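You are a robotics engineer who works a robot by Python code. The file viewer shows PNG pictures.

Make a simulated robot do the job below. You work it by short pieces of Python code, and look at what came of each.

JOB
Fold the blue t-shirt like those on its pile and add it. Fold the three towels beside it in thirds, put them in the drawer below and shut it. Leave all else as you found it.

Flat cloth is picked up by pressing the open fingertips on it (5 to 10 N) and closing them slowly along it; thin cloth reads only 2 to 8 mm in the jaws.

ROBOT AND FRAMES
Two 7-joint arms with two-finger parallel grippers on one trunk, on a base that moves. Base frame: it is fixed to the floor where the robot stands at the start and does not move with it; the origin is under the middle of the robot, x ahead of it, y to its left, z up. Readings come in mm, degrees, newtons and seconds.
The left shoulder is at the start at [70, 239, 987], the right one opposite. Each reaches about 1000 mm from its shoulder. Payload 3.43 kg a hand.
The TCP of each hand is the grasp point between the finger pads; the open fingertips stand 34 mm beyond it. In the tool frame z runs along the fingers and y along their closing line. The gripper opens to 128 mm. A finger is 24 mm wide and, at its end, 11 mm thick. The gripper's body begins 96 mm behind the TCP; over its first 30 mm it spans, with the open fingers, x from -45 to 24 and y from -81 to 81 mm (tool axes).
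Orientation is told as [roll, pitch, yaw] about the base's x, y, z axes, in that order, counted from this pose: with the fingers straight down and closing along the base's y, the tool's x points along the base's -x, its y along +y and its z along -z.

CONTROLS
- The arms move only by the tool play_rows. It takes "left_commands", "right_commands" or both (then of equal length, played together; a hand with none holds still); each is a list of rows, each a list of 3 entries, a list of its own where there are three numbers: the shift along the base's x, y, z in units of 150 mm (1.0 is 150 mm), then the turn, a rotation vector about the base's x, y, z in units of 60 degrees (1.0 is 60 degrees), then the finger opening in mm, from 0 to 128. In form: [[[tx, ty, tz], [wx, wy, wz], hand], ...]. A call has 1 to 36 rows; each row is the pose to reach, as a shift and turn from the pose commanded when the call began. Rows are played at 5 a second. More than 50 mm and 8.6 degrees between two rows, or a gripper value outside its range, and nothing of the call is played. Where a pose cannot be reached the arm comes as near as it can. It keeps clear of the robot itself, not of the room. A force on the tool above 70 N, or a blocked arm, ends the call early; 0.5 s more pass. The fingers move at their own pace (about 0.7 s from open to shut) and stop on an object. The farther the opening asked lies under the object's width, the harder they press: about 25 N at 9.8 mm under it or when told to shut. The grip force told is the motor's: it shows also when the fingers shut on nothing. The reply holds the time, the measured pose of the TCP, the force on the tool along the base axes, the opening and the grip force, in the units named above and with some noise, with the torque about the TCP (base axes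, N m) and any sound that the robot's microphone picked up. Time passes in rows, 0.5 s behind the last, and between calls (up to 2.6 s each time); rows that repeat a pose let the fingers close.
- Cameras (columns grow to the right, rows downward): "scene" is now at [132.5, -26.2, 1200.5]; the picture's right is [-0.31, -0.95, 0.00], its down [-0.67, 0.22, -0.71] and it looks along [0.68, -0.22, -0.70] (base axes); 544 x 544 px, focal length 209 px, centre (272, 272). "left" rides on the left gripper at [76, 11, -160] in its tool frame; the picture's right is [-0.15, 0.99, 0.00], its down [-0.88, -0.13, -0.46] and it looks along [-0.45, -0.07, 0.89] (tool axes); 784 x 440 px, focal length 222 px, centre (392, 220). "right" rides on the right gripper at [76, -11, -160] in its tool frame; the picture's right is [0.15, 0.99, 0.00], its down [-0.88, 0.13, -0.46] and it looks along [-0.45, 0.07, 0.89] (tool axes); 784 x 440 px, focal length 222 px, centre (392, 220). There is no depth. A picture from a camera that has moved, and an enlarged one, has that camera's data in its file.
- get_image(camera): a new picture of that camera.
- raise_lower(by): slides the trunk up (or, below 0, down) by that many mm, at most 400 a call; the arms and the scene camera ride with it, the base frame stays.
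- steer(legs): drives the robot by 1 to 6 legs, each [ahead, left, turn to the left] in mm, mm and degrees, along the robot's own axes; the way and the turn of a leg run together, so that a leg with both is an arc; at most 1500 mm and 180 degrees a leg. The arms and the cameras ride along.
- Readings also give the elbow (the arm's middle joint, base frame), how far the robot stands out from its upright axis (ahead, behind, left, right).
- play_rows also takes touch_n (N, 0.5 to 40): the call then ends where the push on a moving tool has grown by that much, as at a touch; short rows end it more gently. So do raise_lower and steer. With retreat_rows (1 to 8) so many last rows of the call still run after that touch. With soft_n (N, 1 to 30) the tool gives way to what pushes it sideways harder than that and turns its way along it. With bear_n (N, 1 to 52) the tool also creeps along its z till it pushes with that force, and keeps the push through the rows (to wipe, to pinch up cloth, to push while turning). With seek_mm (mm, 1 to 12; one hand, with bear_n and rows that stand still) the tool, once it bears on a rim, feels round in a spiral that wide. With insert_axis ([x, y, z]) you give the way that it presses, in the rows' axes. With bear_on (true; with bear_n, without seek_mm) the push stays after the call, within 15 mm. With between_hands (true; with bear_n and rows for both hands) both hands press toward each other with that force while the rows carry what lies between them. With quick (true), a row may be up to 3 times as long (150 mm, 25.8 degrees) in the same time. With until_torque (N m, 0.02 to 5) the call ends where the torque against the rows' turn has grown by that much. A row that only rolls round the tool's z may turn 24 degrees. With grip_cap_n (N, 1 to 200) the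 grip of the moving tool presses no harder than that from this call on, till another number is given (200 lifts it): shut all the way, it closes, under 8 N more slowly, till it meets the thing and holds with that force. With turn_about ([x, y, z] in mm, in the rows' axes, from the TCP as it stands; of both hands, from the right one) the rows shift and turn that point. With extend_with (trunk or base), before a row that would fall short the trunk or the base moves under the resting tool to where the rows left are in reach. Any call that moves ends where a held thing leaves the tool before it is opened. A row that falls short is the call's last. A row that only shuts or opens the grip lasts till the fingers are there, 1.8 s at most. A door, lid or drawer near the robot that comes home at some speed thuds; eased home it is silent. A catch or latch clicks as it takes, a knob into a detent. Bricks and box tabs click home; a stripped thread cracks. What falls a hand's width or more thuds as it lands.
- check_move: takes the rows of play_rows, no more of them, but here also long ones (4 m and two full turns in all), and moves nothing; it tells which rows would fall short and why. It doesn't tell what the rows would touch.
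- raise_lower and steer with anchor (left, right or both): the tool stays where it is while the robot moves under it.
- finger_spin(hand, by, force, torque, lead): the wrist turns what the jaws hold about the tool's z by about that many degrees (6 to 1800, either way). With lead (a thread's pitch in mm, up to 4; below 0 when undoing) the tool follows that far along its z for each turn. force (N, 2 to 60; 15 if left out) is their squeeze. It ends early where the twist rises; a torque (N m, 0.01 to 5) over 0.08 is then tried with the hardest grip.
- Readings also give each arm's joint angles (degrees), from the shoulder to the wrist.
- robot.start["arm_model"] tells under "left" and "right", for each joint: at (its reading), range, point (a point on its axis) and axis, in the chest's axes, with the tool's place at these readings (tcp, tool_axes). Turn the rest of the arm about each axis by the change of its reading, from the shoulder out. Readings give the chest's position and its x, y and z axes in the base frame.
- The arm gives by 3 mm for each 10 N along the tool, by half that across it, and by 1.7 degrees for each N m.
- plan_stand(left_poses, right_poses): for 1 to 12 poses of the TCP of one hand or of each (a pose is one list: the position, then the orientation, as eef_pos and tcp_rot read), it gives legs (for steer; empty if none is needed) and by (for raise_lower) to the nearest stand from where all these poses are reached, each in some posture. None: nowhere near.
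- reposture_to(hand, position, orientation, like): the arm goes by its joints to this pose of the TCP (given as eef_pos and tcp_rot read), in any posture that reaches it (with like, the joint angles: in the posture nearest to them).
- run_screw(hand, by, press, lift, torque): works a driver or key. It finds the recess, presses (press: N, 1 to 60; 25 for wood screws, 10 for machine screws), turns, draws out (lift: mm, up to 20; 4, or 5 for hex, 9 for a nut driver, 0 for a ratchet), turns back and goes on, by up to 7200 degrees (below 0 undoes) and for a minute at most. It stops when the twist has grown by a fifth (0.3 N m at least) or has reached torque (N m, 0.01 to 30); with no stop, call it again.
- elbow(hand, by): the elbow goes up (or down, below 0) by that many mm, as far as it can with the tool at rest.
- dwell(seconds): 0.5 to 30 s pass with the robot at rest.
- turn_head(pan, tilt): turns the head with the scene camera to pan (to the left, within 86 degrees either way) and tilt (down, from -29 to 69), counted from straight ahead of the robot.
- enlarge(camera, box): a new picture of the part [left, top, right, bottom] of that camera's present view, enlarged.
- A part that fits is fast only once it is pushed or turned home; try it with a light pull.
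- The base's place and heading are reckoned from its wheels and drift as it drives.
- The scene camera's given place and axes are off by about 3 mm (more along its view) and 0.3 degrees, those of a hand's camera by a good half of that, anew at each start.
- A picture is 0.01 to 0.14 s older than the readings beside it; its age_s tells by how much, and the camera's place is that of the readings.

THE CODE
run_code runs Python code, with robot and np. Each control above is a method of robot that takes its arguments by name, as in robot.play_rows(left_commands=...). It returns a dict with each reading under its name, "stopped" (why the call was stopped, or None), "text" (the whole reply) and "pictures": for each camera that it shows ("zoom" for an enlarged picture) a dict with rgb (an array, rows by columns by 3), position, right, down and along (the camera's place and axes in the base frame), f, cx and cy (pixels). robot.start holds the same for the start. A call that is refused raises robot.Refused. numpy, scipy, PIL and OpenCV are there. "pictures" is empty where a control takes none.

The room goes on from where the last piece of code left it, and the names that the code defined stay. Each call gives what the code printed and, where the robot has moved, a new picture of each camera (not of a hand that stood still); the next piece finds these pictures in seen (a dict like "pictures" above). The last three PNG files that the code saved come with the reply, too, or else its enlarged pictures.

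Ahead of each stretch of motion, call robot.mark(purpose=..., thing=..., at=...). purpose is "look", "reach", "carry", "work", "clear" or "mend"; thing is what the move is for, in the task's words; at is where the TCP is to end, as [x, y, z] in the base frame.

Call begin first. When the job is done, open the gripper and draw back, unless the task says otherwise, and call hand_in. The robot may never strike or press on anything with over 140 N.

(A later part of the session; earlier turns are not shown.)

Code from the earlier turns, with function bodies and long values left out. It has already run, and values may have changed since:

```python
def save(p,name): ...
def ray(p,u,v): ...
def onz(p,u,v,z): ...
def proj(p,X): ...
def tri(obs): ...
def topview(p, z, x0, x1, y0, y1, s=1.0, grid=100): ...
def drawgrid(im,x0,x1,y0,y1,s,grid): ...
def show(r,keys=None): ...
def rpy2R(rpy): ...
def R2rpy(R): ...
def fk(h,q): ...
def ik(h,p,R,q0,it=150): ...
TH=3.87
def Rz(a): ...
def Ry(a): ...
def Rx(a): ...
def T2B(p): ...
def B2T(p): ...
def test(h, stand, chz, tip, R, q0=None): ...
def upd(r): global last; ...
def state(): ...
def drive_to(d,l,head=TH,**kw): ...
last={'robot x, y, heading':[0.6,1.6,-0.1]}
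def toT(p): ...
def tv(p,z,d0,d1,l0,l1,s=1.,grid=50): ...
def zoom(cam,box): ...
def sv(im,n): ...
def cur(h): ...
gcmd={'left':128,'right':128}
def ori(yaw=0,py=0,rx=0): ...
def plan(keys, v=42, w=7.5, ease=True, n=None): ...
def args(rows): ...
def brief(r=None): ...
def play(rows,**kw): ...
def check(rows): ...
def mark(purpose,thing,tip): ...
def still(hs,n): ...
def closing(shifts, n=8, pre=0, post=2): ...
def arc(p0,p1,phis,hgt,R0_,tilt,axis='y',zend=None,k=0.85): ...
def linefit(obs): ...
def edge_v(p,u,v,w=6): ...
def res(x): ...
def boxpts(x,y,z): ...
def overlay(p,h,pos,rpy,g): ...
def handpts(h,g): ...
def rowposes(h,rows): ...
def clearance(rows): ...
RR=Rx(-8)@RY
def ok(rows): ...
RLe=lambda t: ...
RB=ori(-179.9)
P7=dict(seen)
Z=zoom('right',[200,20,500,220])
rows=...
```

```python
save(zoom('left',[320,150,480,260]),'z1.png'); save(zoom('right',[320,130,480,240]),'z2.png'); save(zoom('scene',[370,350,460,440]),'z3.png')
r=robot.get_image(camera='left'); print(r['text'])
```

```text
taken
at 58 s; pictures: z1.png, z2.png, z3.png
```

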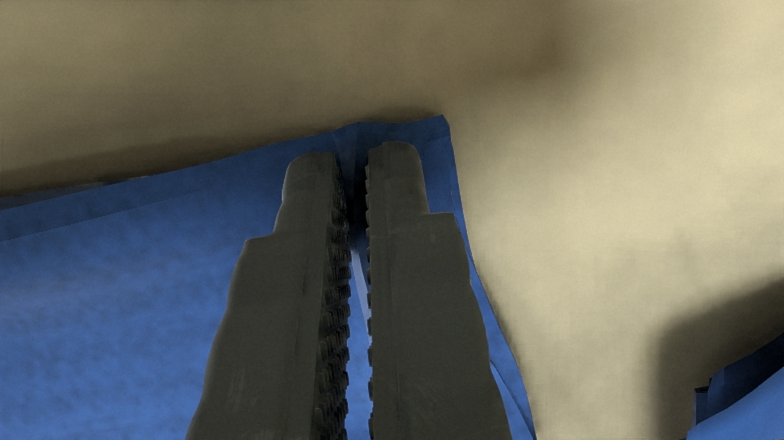

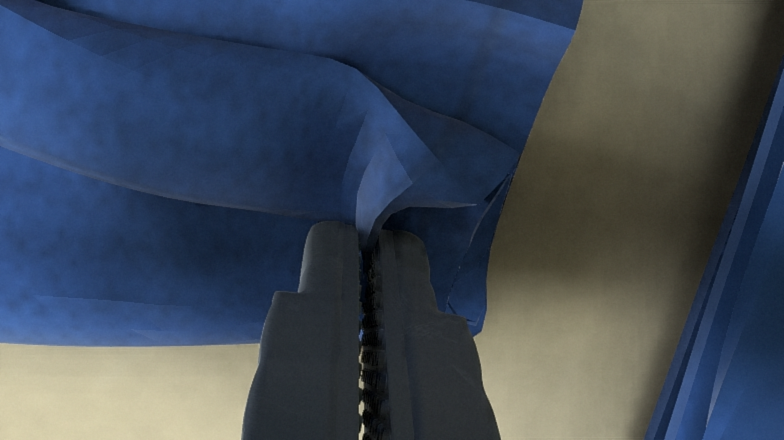

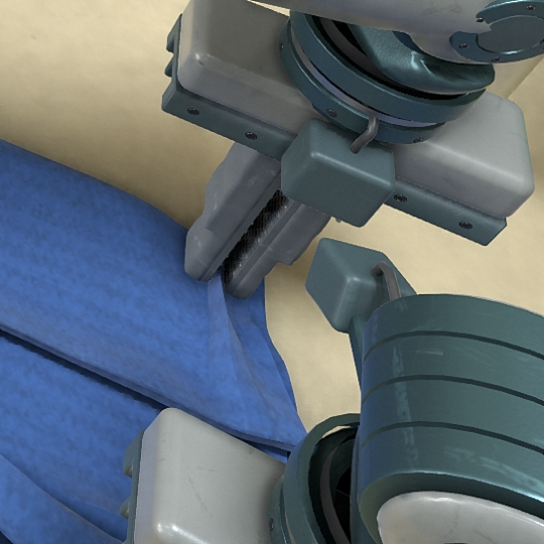

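```python
r=play(still(['left'],2))
```

```text
t 58.9 stopped None chest z 1286.5 base [-138.1  382.6] -0.1
  left tip [486.7 208.8 804.5] rpy [  0.3   0.  179.9] F [ 0.3 -2.7  8. ] open 6.2 gf 2.8 q [71, -12, -94, 51, 75, -78, -114]
  right tip [280.  212.7 804.7] rpy [  0.    0.3 179.8] F [-0.1 -2.8  7.5] open 3.1 gf 20.1 q [60, 42, -92, 127, -121, 86, 87]
   left_mean force : [0.58, -2.74, 8.12]
   right_mean force : [0.09, -2.78, 7.54]
   left joints allow a turn about the tool's z of : [50.0, -300.0]
at 59 s; pictures: scene
```

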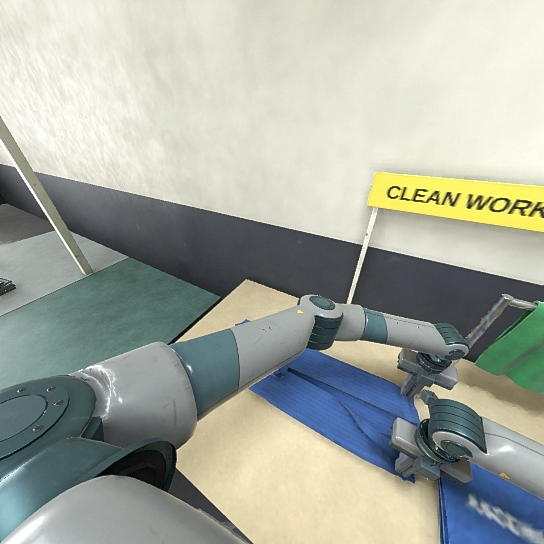

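```python
mark('mend','blue t-shirt, far hem corner: tighten the pinch',(487,209,805))
r=play({'left':[[[0,0,0],[0,0,0],g] for g in (10.,0.,0.)]})
save(zoom('left',[320,150,480,260]),'z1.png')
```

```text
t 66.0 stopped None chest z 1286.5 base [-138.1  382.6] -0.1
  left tip [486.7 208.4 805.8] rpy [   0.5    0.  -180. ] F [ 0.2 -0.2  0.7] open 2.3 gf 9.7 q [71, -12, -94, 52, 75, -78, -114]
  right tip [280.  213.  804.7] rpy [ -0.1   0.2 179.8] F [-0.3 -2.5  7.5] open 3.1 gf 20.4 q [60, 42, -92, 127, -121, 86, 87]
   left_mean force : [0.05, -0.26, 0.82]
   right_mean force : [-0.12, -2.54, 7.54]
   left joints allow a turn about the tool's z of : [50.0, -300.0]
at 66 s; pictures: scene, left, z1.png
```

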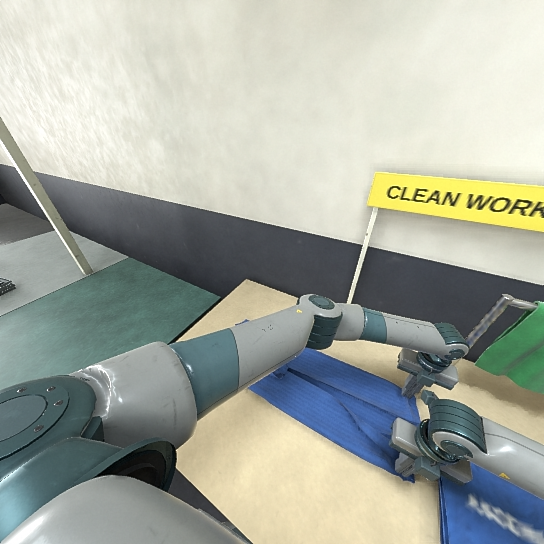

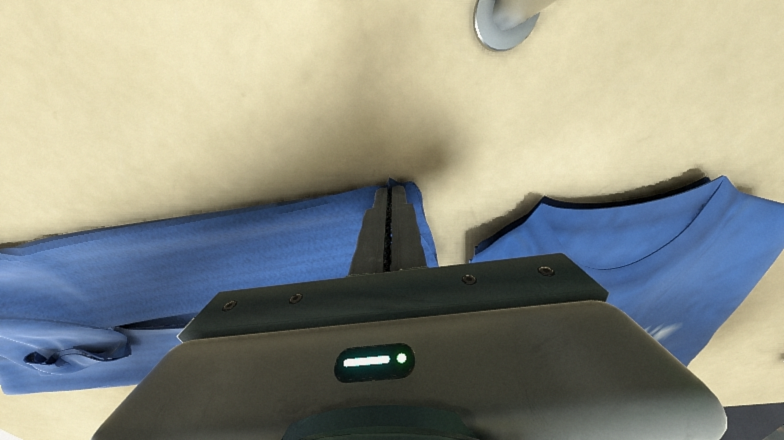

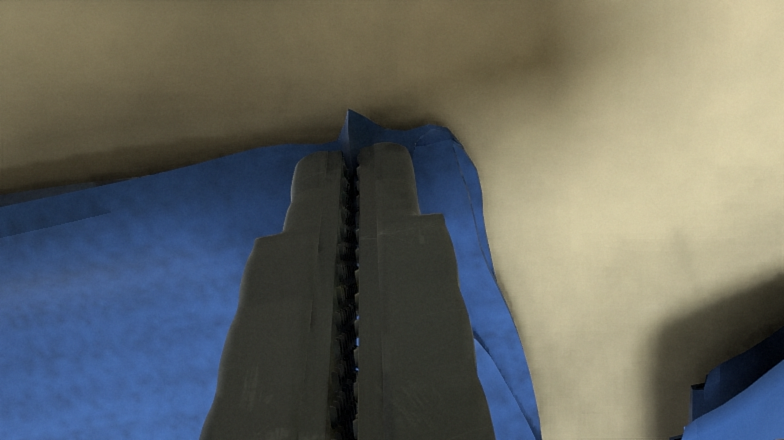

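```python
rows=plan({'left':[((487,213,835),RB),((487,240,885),RB)],'right':[((279,216,835),RB),((276,242,885),RB)]},v=22)
if ok(rows):
    mark('work','fold the hem of the blue t-shirt up to the collar',(487,850,825))
    r=play(rows)
    save(zoom('scene',[320,320,470,470]),'z3.png')
```

```text
6 rows: every row is in reach
  left max d 585.0 min z 816.0 body min z 910.0 post [np.float64(71.0)]
  right max d 377.0 min z 815.0 body min z 909.0 post [np.float64(249.0)]
t 67.7 stopped None chest z 1286.4 base [-138.1  382.6] -0.1
  left tip [487.5 243.  879.8] rpy [  -0.6    0.  -180. ] F [ 0.3 -0.  -0.4] open 2.3 gf 9.3 q [76, -5, -90, 65, 77, -86, -109]
  right tip [276.2 242.  882.5] rpy [   0.1   -0.2 -179.7] F [-0.4 -0.5 -0.9] open 3.1 gf 19.3 q [66, 38, -87, 132, -112, 94, 93]
   left joints allow a turn about the tool's z of : [60.0, -300.0]
   right joints allow a turn about the tool's z of : [90.0, -280.0]
at 68 s; pictures: scene, right, left, z3.png
```

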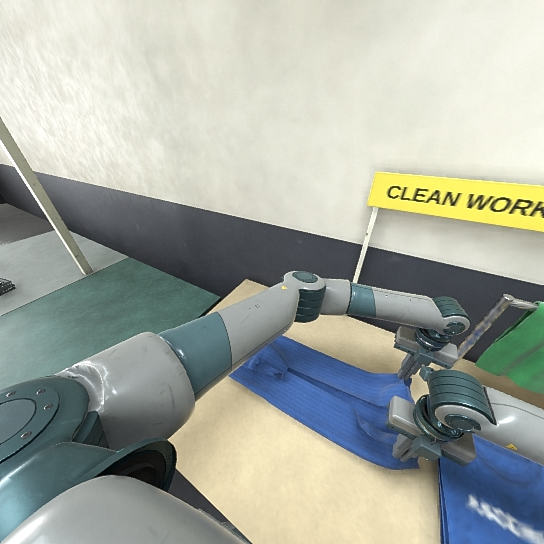

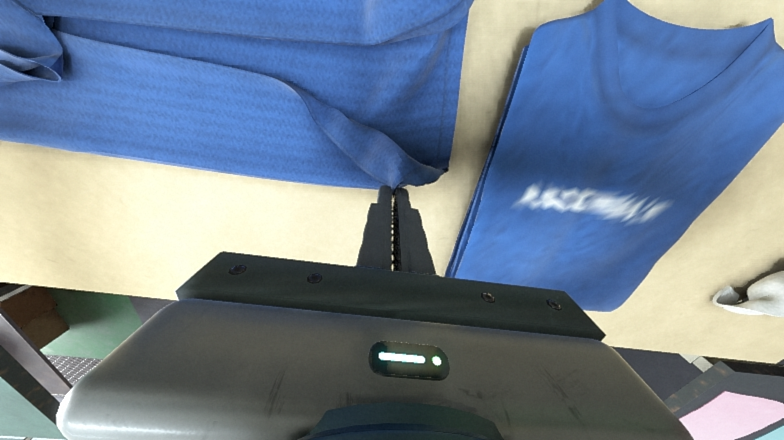

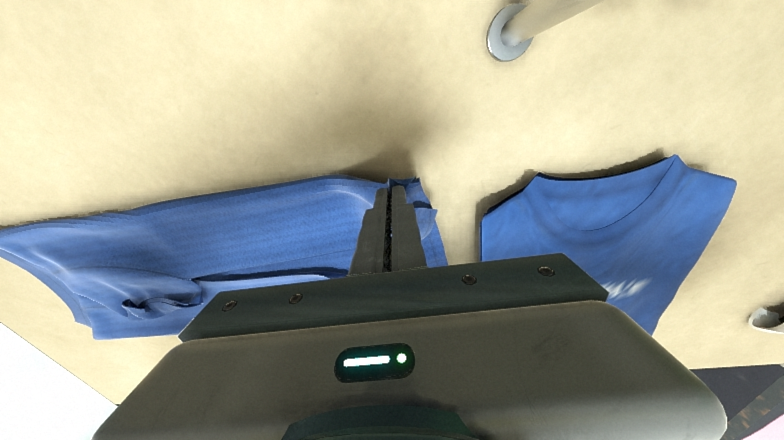

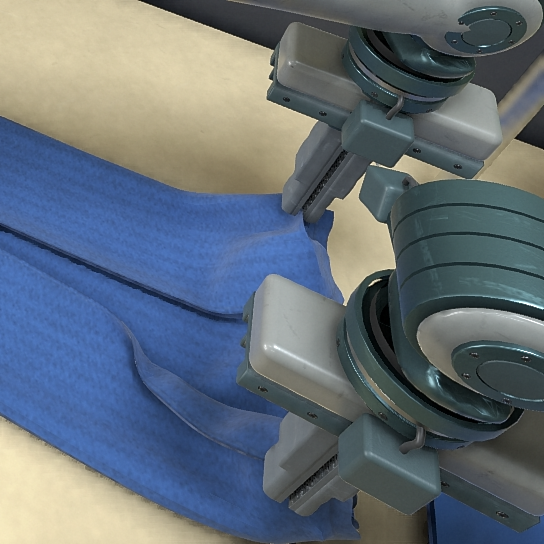

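```python
rows=plan({'left':[((489,310,960),RB),((490,390,1020),RB)],'right':[((268,310,960),RB),((262,390,1020),RB)]},v=34)
if ok(rows):
    r=play(rows)
    save(zoom('scene',[230,260,450,480]),'z3.png')
```

```text
8 rows: every row is in reach
  left max d 588.0 min z 894.0 body min z 988.0 post [np.float64(110.0)]
  right max d 373.0 min z 896.0 body min z 990.0 post [np.float64(270.0)]
t 70.6 stopped None chest z 1287.3 base [-138.1  382.6] -0.1
  left tip [ 489.6  391.4 1020.5] rpy [   0.1   -0.1 -180. ] F [-0.3 -0.1 -0.6] open 2.3 gf 9.4 q [87, 15, -84, 88, 86, -95, -108]
  right tip [ 261.2  391.4 1019.4] rpy [  -0.3   -0.1 -179.7] F [-0.1  0.  -0.8] open 3.1 gf 20.6 q [86, 14, -85, 127, -91, 96, 112]
   left joints allow a turn about the tool's z of : [60.0, -280.0]
   right joints allow a turn about the tool's z of : [60.0, -280.0]
at 72 s; pictures: scene, right, left, z3.png
```

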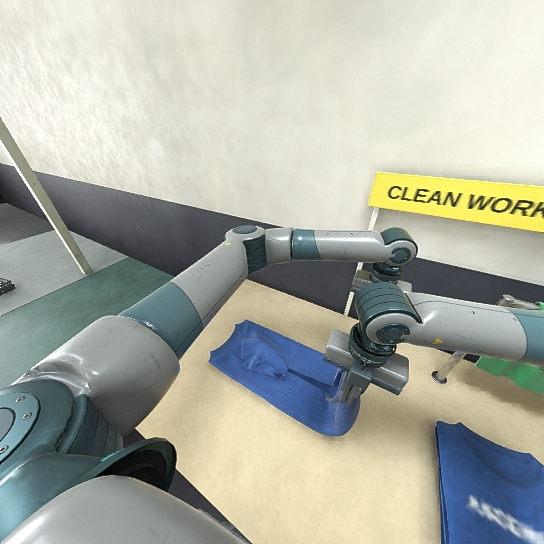

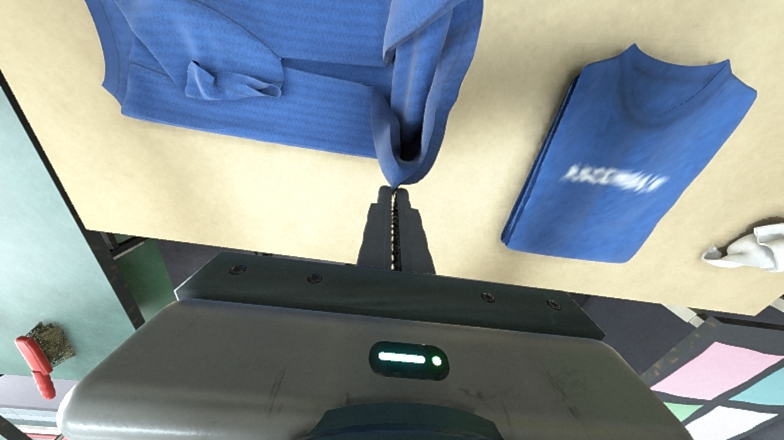

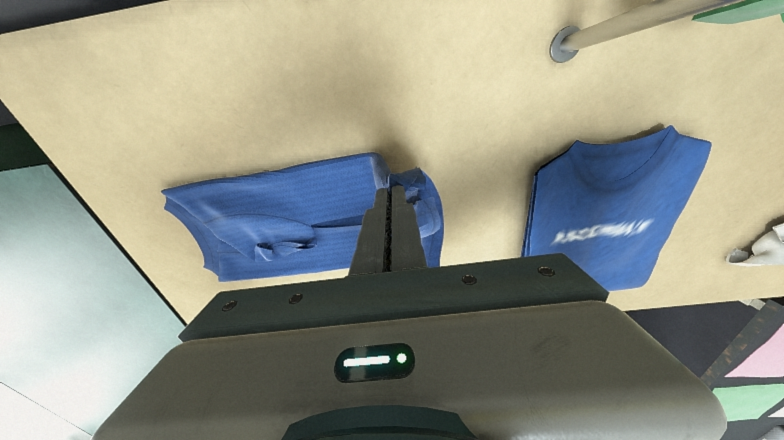

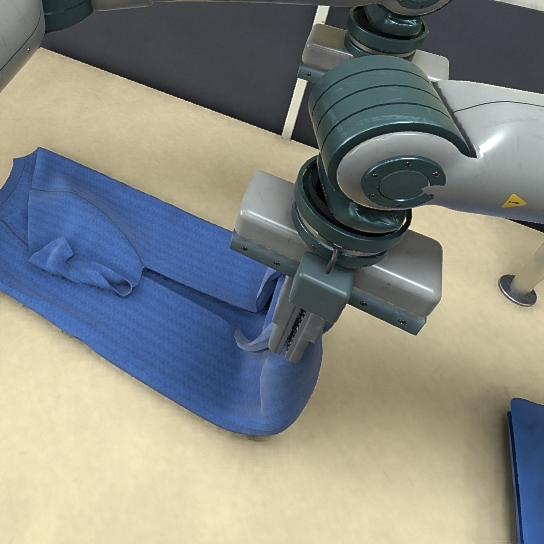

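```python
r=drive_to(-138,668); brief()
P8={c:robot.get_image(camera=c)['pictures'][c] for c in ['scene','left','right']}
save(zoom('scene',[280,300,500,520]),'z3.png')
sv(np.vstack([tv(P8['left'],805,150,600,350,950,1),tv(P8['right'],805,150,600,350,950,1)]),'t1.png')
```

```text
t 75.5 stopped None chest z 1287.3 base [-141.3  658.1] -0.2
  left tip [ 487.7  668.5 1020.3] rpy [  -0.1    0.  -180. ] F [-0.1  0.1 -0.6] open 2.3 gf 9.2 q [87, 15, -84, 88, 86, -95, -107]
  right tip [ 260.2  668.5 1019.8] rpy [  -0.2    0.1 -179.7] F [ 0.2 -0.1 -0.6] open 3.1 gf 20.8 q [86, 14, -85, 127, -91, 96, 112]
at 76 s; pictures: scene, right, left, z3.png, t1.png
```

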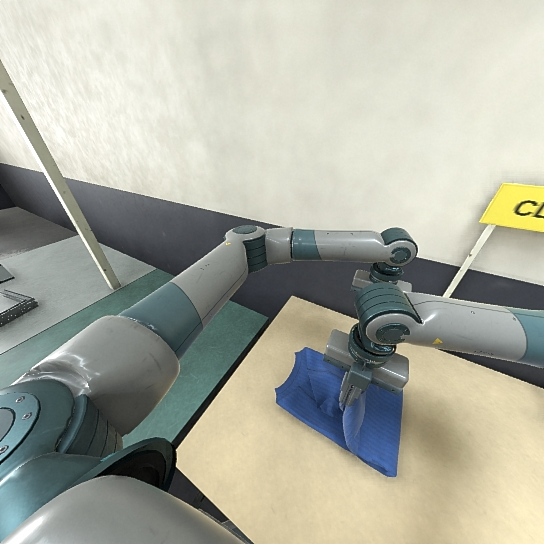

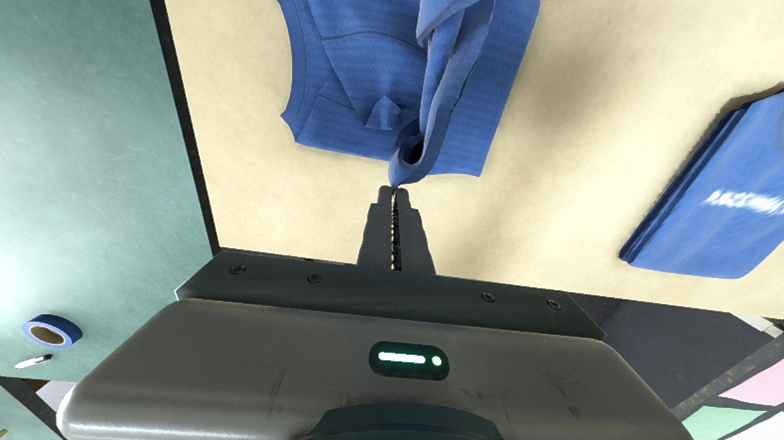

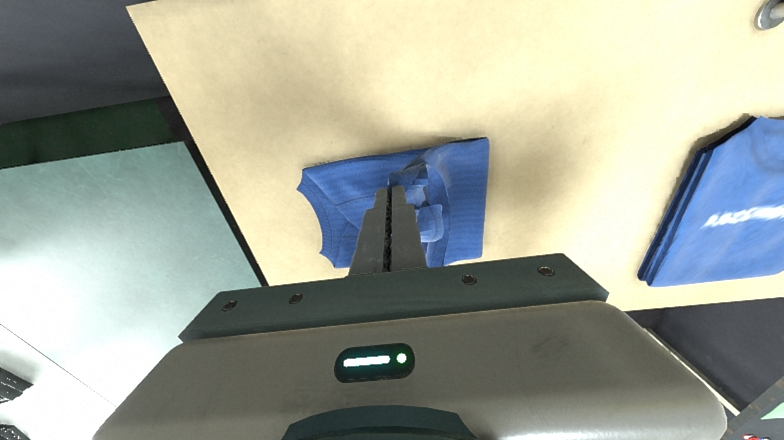

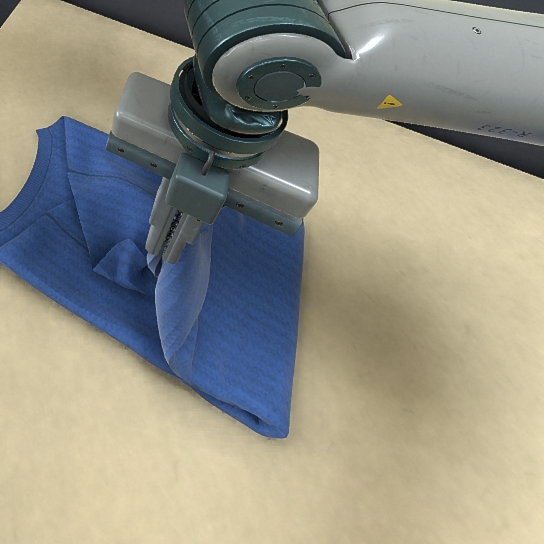

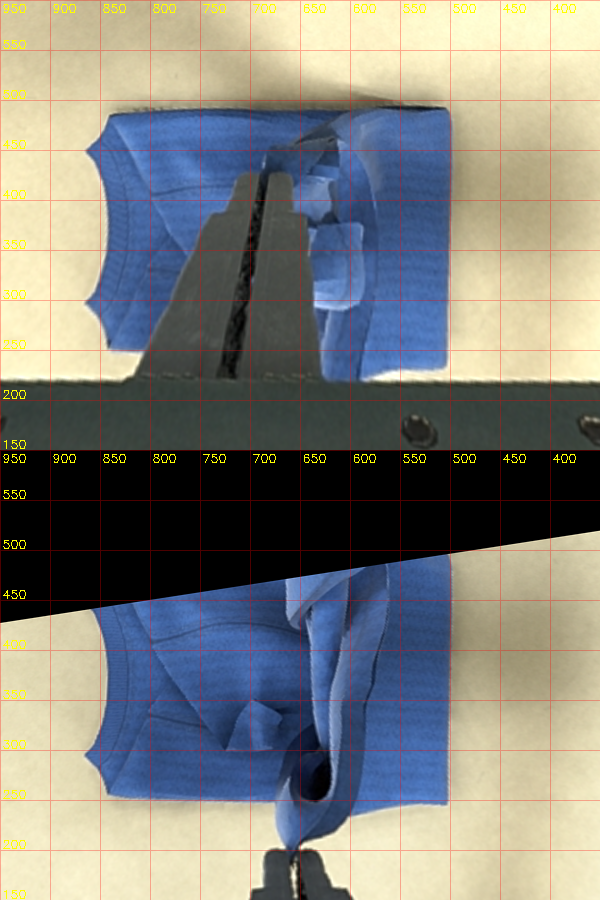

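```python
rows=plan({'left':[((486,760,950),Rx(-6)@RB),((483,828,872),Rx(-13)@RB),((481,850,826),Rx(-16)@RB)],'right':[((260,760,950),Rx(-5)@RB),((262,826,872),Rx(-10)@RB),((263,848,826),Rx(-13)@RB)]},v=28)
if ok(rows):
    r=play(rows)
    save(zoom('scene',[230,300,450,520]),'z3.png')
```

```text
12 rows: every row is in reach
  left max d 586.0 min z 823.0 body min z 912.0 post [np.float64(496.0)]
  right max d 361.0 min z 824.0 body min z 914.0 post [np.float64(584.0)]
t 79.8 stopped None chest z 1286.8 base [-143.   662.1] -0.1
  left tip [480.8 851.9 826.3] rpy [ 16.1   0.2 179.9] F [ 0.4 -0.8 -0.1] open 2.3 gf 8.8 q [65, 42, -83, 92, 82, -69, -132]
  right tip [262.7 850.4 825.7] rpy [ 13.1  -0.2 179.9] F [-0.1 -0.1  0.3] open 2.7 gf 20.3 q [72, -17, -103, 83, -103, 93, 104]
   left joints allow a turn about the tool's z of : [40.0, -310.0]
   right joints allow a turn about the tool's z of : [80.0, -270.0]
at 81 s; pictures: scene, right, left, z3.png
```

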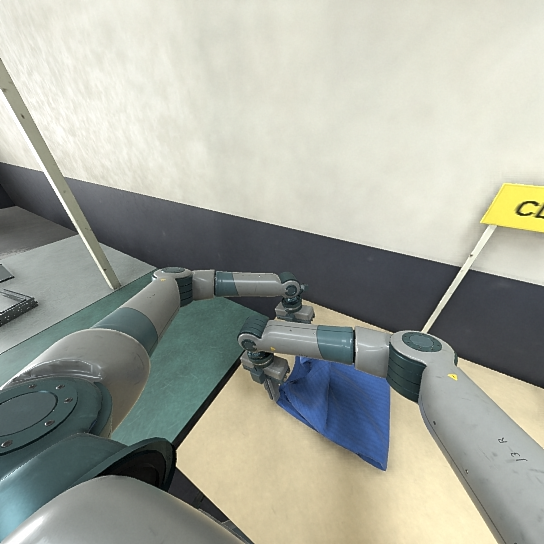

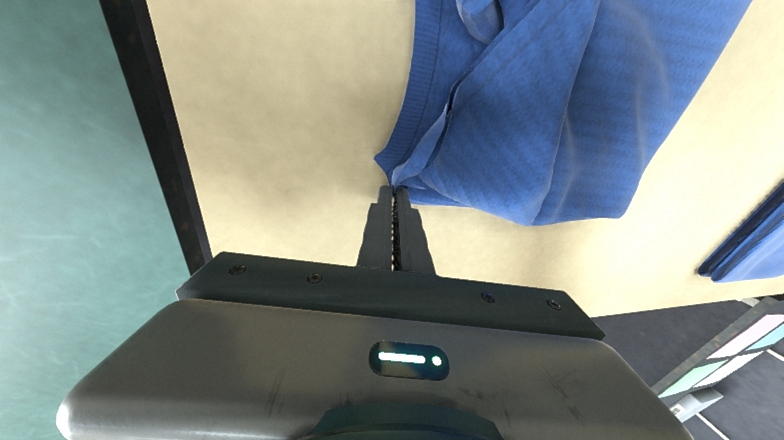

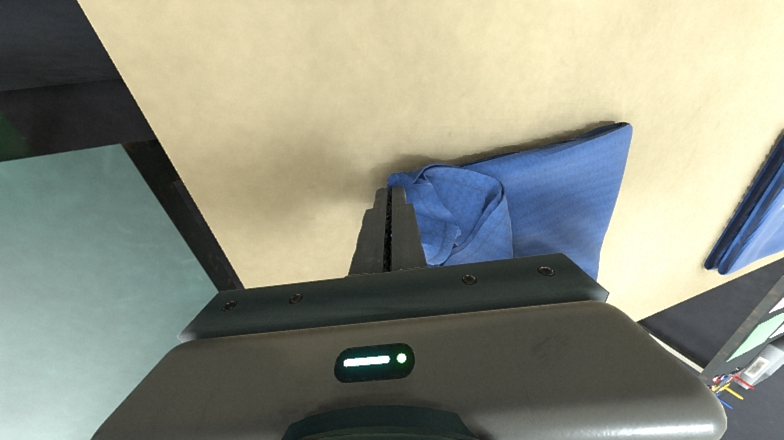

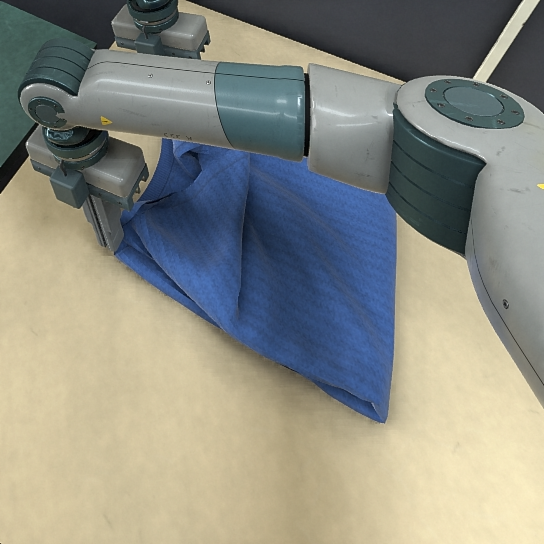

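```python
P9=dict(seen)
sv(np.hstack([tv(P9['left'],808,150,600,450,950,1),tv(P9['right'],808,150,600,450,950,1),tv(zoom('scene',[250,320,420,490]),808,150,600,450,950,1)]),'t1.png')
save(zoom('left',[380,100,660,280]),'z1.png')
```

```text
at 81 s; pictures: t1.png, z1.png
```

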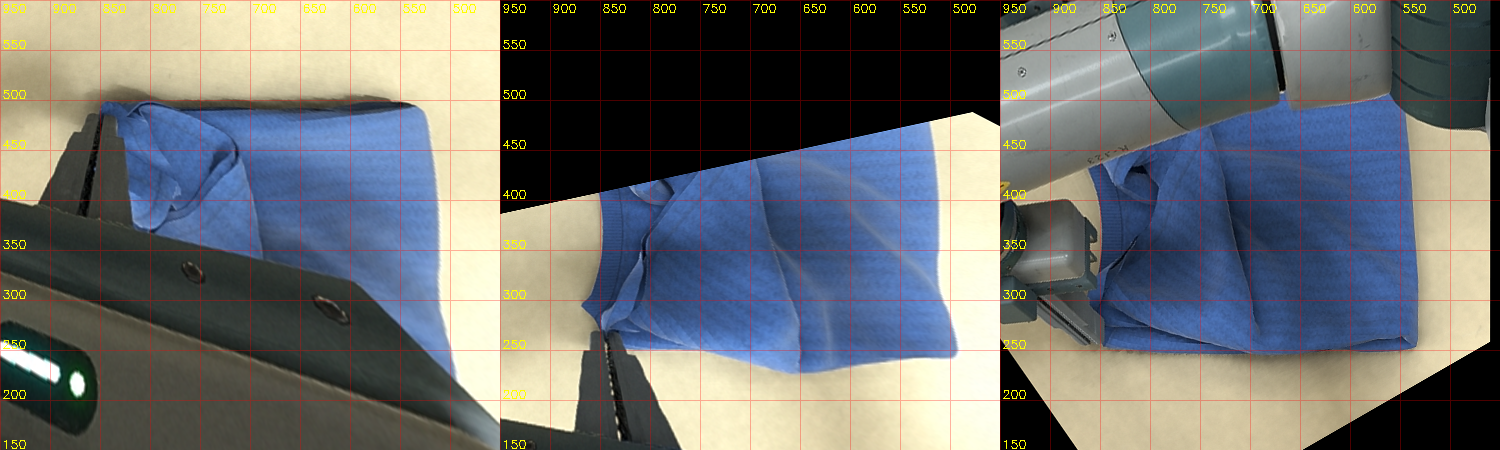

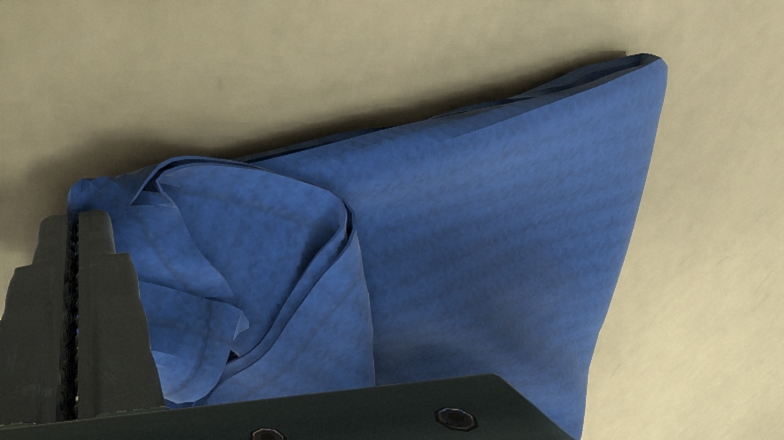

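```python
def opening(gs,n=2):
    return {h:[[[0,0,0],[0,0,0],float(g)] for i in range(n)] for h,g in gs.items()}
def cat(a,b): return {h:a[h]+b[h] for h in a}
a=opening({'left':26,'right':26},2)
g0=dict(gcmd); gcmd.update(left=26,right=26)
b=plan({'left':[((481,856,850),Rx(-13)@RB,30),((481,820,900),Rx(-8)@RB,34),((480,650,905),RB,36),((478,570,875),RB,36)],'right':[((263,854,850),Rx(-11)@RB,30),((263,820,900),Rx(-7)@RB,34),((266,650,905),RB,36),((268,570,875),RB,36)]},v=40)
gcmd.update(g0); rows=cat(a,b)
if ok(rows):
    mark('reach','blue t-shirt, corners of the middle fold',(478,570,875))
    r=play(rows)
    P10=dict((c,robot.get_image(camera=c)['pictures'][c]) for c in ['scene','left','right'])
    sv(np.hstack([tv(P10['left'],810,150,600,450,950,1),tv(P10['right'],810,150,600,450,950,1),tv(zoom('scene',[250,320,420,490]),810,150,600,450,950,1)]),'t1.png')
```

```text
13 rows: every row is in reach
  left max d 579.0 min z 820.0 body min z 908.0 post [np.float64(389.0)]
  right max d 366.0 min z 820.0 body min z 910.0 post [np.float64(490.0)]
t 85.8 stopped None chest z 1286.9 base [-143.   662.1] -0.1
  left tip [478.3 570.5 875.2] rpy [  -0.1   -0.1 -179.7] F [ 0.4  0.2 -0.3] open 34.3 gf 0.1 q [75, 2, -89, 74, 75, -87, -107]
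  right tip [268.8 569.  875.4] rpy [   0.1    0.2 -179.7] F [-0.3 -0.1 -0.4] open 34.7 gf 0.0 q [76, 30, -100, 130, -111, 86, 102]
   left joints allow a turn about the tool's z of : [60.0, -300.0]
   right joints allow a turn about the tool's z of : [80.0, -290.0]
at 86 s; pictures: scene, right, left, t1.png
```

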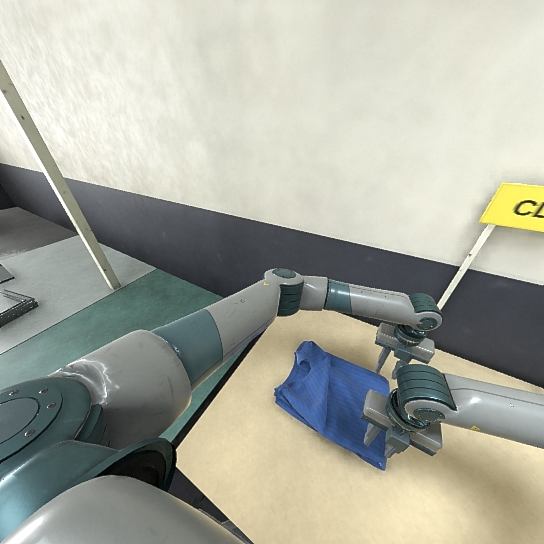

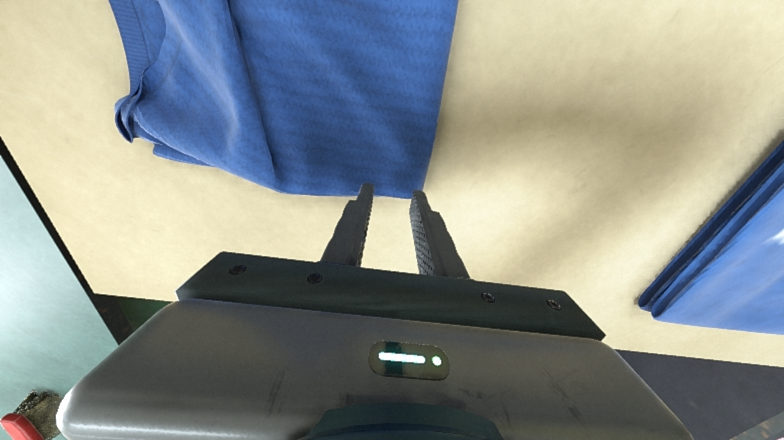

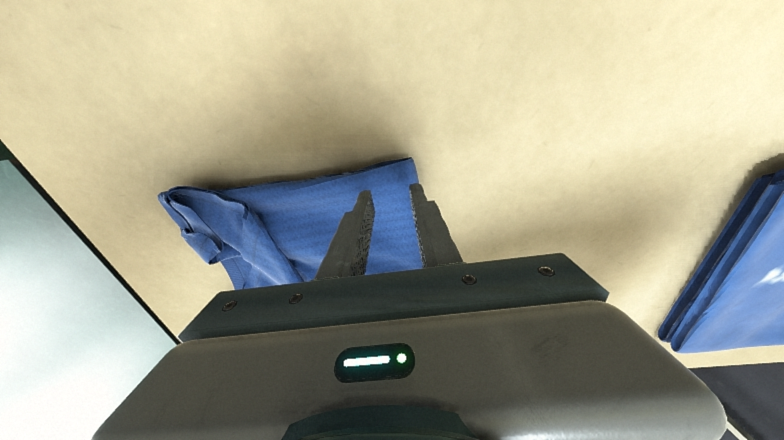

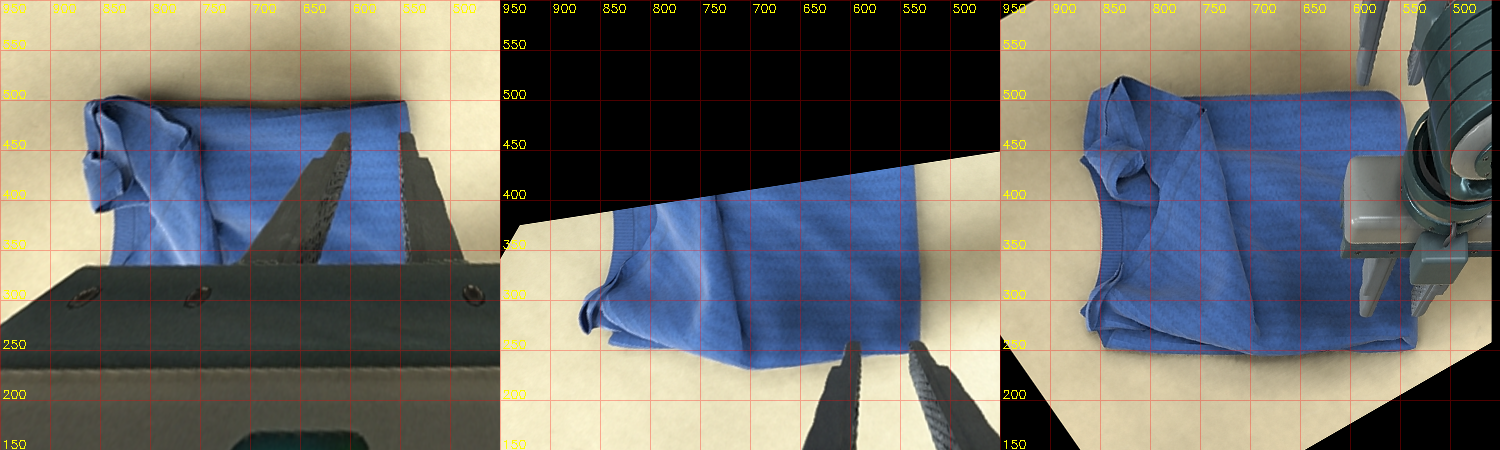

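```python
def closing(shifts,pre=7,post=2,step=7.):
    out={}; n=max(2,int(min(gcmd[h] for h in shifts)//step))
    for h,s in shifts.items():
        s=Rz(TH)@np.array(s,float)/150; g=gcmd[h]
        out[h]=[[[0,0,0],[0,0,0],float(g)] for i in range(pre)]+[[(s*min(1,(i+1)/n)).tolist(),[0,0,0],float(max(0,g*(1-(i+1)/n)))] for i in range(n+post)]
    return out
rows=plan({'left':[((477,572,816),RB,40)],'right':[((270,567,816),RB,40)]},v=25)
if ok(rows):
    mark('reach','blue t-shirt, corners of the middle fold',(477,572,808))
    r=play(rows)
    r=play(closing({'left':(0,4,0),'right':(0,4,0)},pre=8,step=8),bear_n=9)
    save(zoom('left',[320,150,480,260]),'z1.png'); save(zoom('right',[320,130,480,240]),'z2.png')
```

```text
4 rows: every row is in reach
  left max d 576.0 min z 816.0 body min z 910.0 post [np.float64(390.0)]
  right max d 368.0 min z 816.0 body min z 910.0 post [np.float64(486.0)]
t 87.2 stopped None chest z 1287.1 base [-143.   662.1] -0.1
  left tip [477.1 571.9 816.2] rpy [  0.1   0.  179.9] F [ 0.1 -0.4  0.6] open 38.2 gf 0.1 q [71, 1, -92, 70, 73, -82, -109]
  right tip [269.4 567.2 816.1] rpy [   0.     0.1 -179.7] F [-0.7  0.1  0.4] open 37.8 gf 0.1 q [70, 30, -103, 126, -118, 82, 99]
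   left joints allow a turn about the tool's z of : [60.0, -310.0]
   right joints allow a turn about the tool's z of : [90.0, -290.0]
t 95.6 stopped None chest z 1287.2 base [-143.   662.1] -0.1
  left tip [476.9 573.4 808.9] rpy [  0.3   0.1 179.9] F [-0.3 -2.4  9.5] open 4.7 gf 8.0 q [70, 1, -92, 70, 72, -81, -110]
  right tip [270.2 570.5 808.1] rpy [   0.1    0.4 -180. ] F [ 0.  -2.4  9.2] open 2.7 gf 10.5 q [69, 29, -103, 124, -119, 82, 99]
   left_mean force : [0.34, -2.11, 8.84]
   right_mean force : [-0.09, -2.62, 9.38]
   left joints allow a turn about the tool's z of : [60.0, -310.0]
   right joints allow a turn about the tool's z of : [100.0, -290.0]
at 96 s; pictures: scene, right, left, z1.png, z2.png
```

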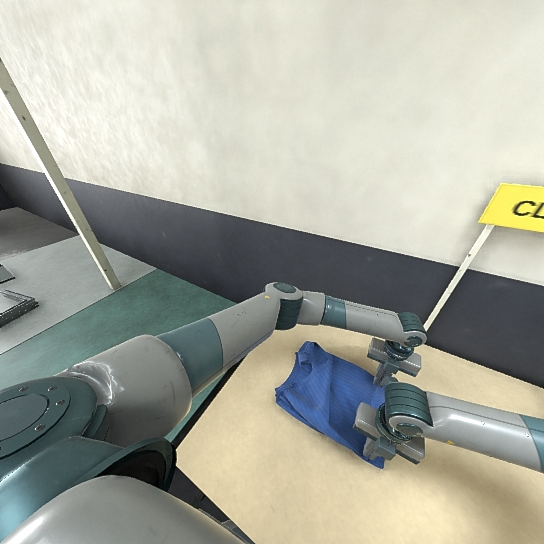

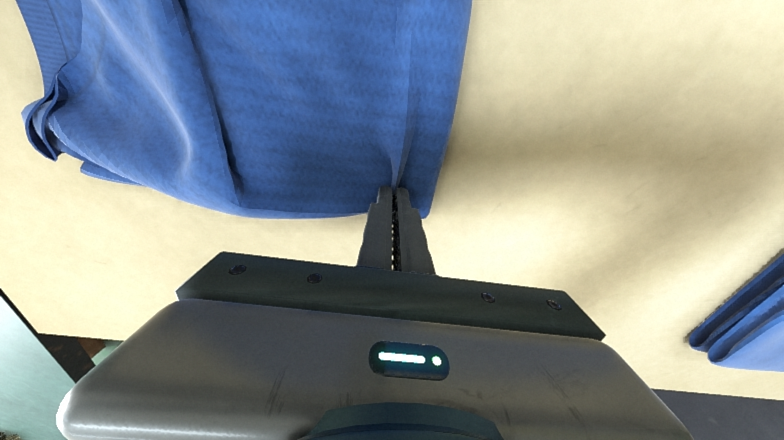

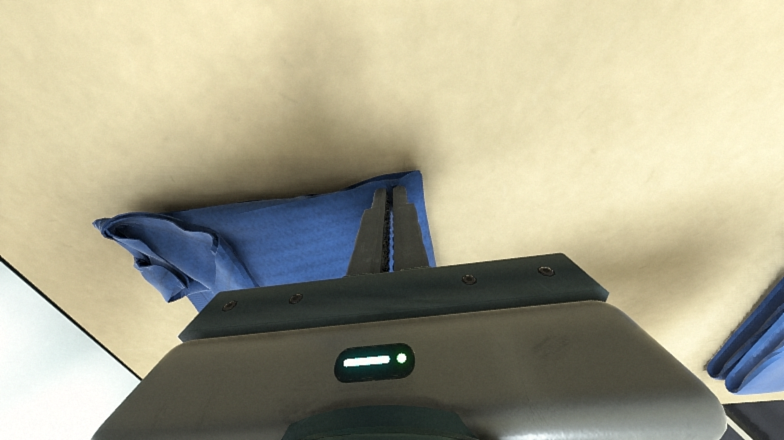

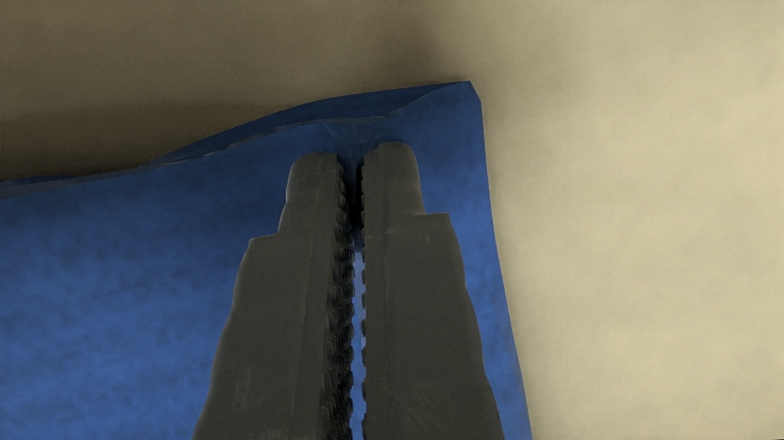

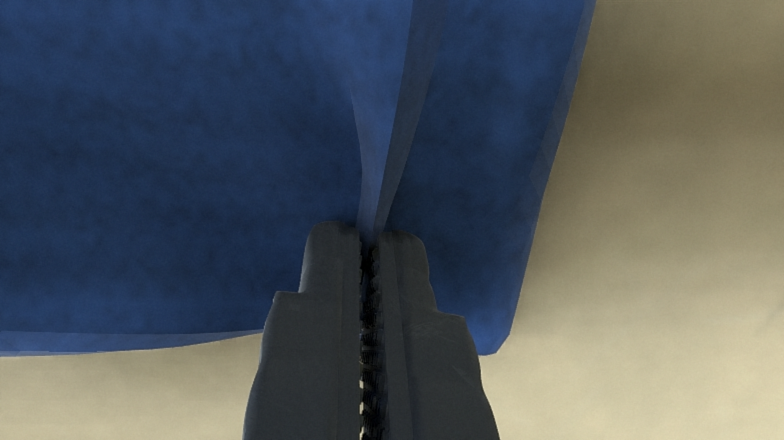

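```python
save(zoom('scene',[350,345,420,415]),'z3.png'); save(zoom('left',[350,170,430,270]),'z1.png')
print(last['text'])
```

```text
time: 95.6
left_eef_pos: [1077.6, 604.5, 842.9]
left_tcp_rot: [0.3, 0.1, -176.2]
left_ft_force: [-0.1, -2.4, 9.5]
left_mean force: [0.34, -2.11, 8.84]
left_wrist_torque: [-0.14, 0.0, 0.03]
left_gripper_width: 4.7
left_grip_force: 8.0
left_joint angles: [70.2, 1.1, -91.7, 69.7, 71.9, -80.9, -109.8]
left_elbow: [913.0, 898.0, 1141.0]
right_eef_pos: [871.4, 587.5, 842.1]
right_tcp_rot: [0.1, 0.4, -176.1]
right_ft_force: [0.2, -2.4, 9.2]
right_mean force: [-0.09, -2.62, 9.38]
right_wrist_torque: [-0.14, 0.0, 0.03]
right_gripper_width: 2.7
right_grip_force: 10.5
right_joint angles: [69.3, 29.3, -103.3, 124.4, -119.0, 82.0, 99.4]
right_elbow: [914.0, 260.0, 1143.0]
left joints allow a turn about the tool's z of: [60.0, -310.0]
right joints allow a turn about the tool's z of: [100.0, -290.0]
trunk travel left (down, up): [-768.0, 172.0]
robot x, y, heading: [453.2, 650.9, 3.8]
stands out: [720.0, 300.0, 300.0, 500.0]
chest position: [458.9, 650.0, 1287.2]
chest axes: [[0.9977, 0.0682, -0.0028], [-0.0682, 0.9977, 0.0012], [0.0029, -0.001, 1.0]]
head pan, tilt: [29.9, 35.0]
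at 96 s; pictures: z3.png, z1.png
```

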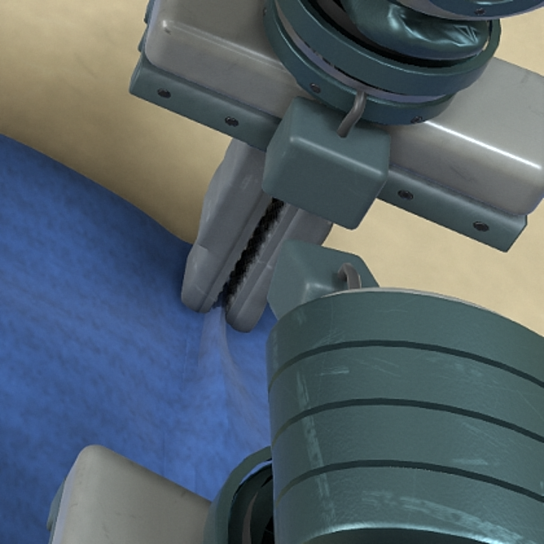

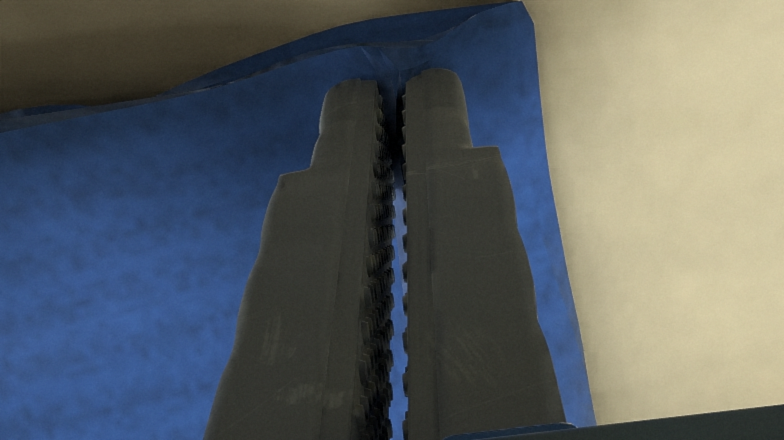

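```python
rows=plan({'left':[((477,576,835),RB),((478,585,890),RB)],'right':[((270,573,835),RB),((269,583,890),RB)]},v=18)
if ok(rows):
    mark('carry','folded blue t-shirt to its pile',(120,105,850))
    r=play(rows)
    save(zoom('scene',[300,310,450,460]),'z3.png')
```

```text
7 rows: every row is in reach
  left max d 576.0 min z 817.0 body min z 911.0 post [np.float64(394.0)]
  right max d 368.0 min z 816.0 body min z 910.0 post [np.float64(490.0)]
t 97.9 stopped None chest z 1287.0 base [-143.   662.1] -0.1
  left tip [478.  587.3 885.9] rpy [   0.    0. -180.] F [-0.2  0.  -0.9] open 3.9 gf 6.1 q [76, 4, -88, 77, 76, -87, -107]
  right tip [268.9 583.6 887. ] rpy [  -0.2   -0.3 -180. ] F [-0.1  0.1 -1.1] open 2.7 gf 9.9 q [76, 28, -98, 130, -109, 87, 103]
   left joints allow a turn about the tool's z of : [60.0, -300.0]
   right joints allow a turn about the tool's z of : [80.0, -290.0]
at 98 s; pictures: scene, right, left, z3.png
```

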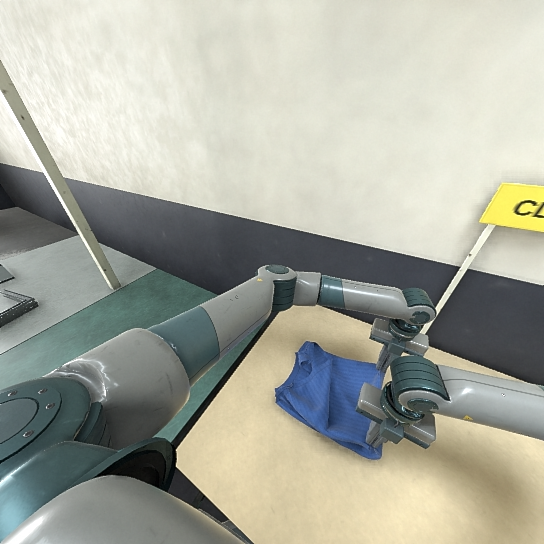

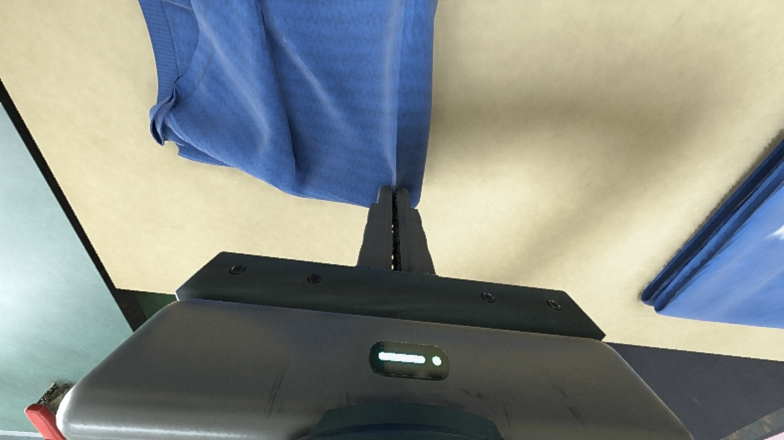

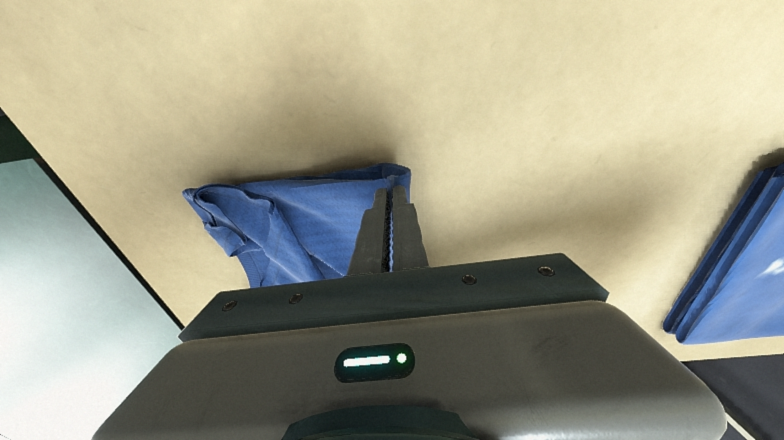

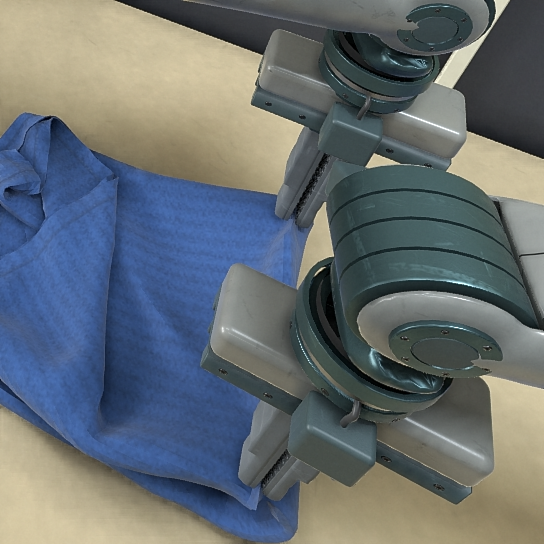

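```python
rows=plan({'left':[((479,595,940),RB)],'right':[((268,592,940),RB)]},v=14)
if ok(rows):
    r=play(rows,grip_cap_n=25)
```

```text
6 rows: every row is in reach
  left max d 577.0 min z 892.0 body min z 986.0 post [np.float64(407.0)]
  right max d 368.0 min z 893.0 body min z 987.0 post [np.float64(500.0)]
t 100.7 stopped None chest z 1287.0 base [-143.   662.1] -0.1
  left tip [479.  595.2 939.7] rpy [  -0.3   -0.3 -179.6] F [-0.6  0.5 -0.8] open 3.9 gf 6.2 q [79, 5, -85, 80, 79, -92, -106]
  right tip [266.9 591.8 940. ] rpy [  -0.2   -0.2 -180. ] F [ 0.1  0.2 -0.7] open 2.7 gf 9.9 q [80, 27, -94, 132, -102, 90, 105]
   left joints allow a turn about the tool's z of : [60.0, -290.0]
   right joints allow a turn about the tool's z of : [70.0, -280.0]
at 101 s; pictures: scene, right, left
```

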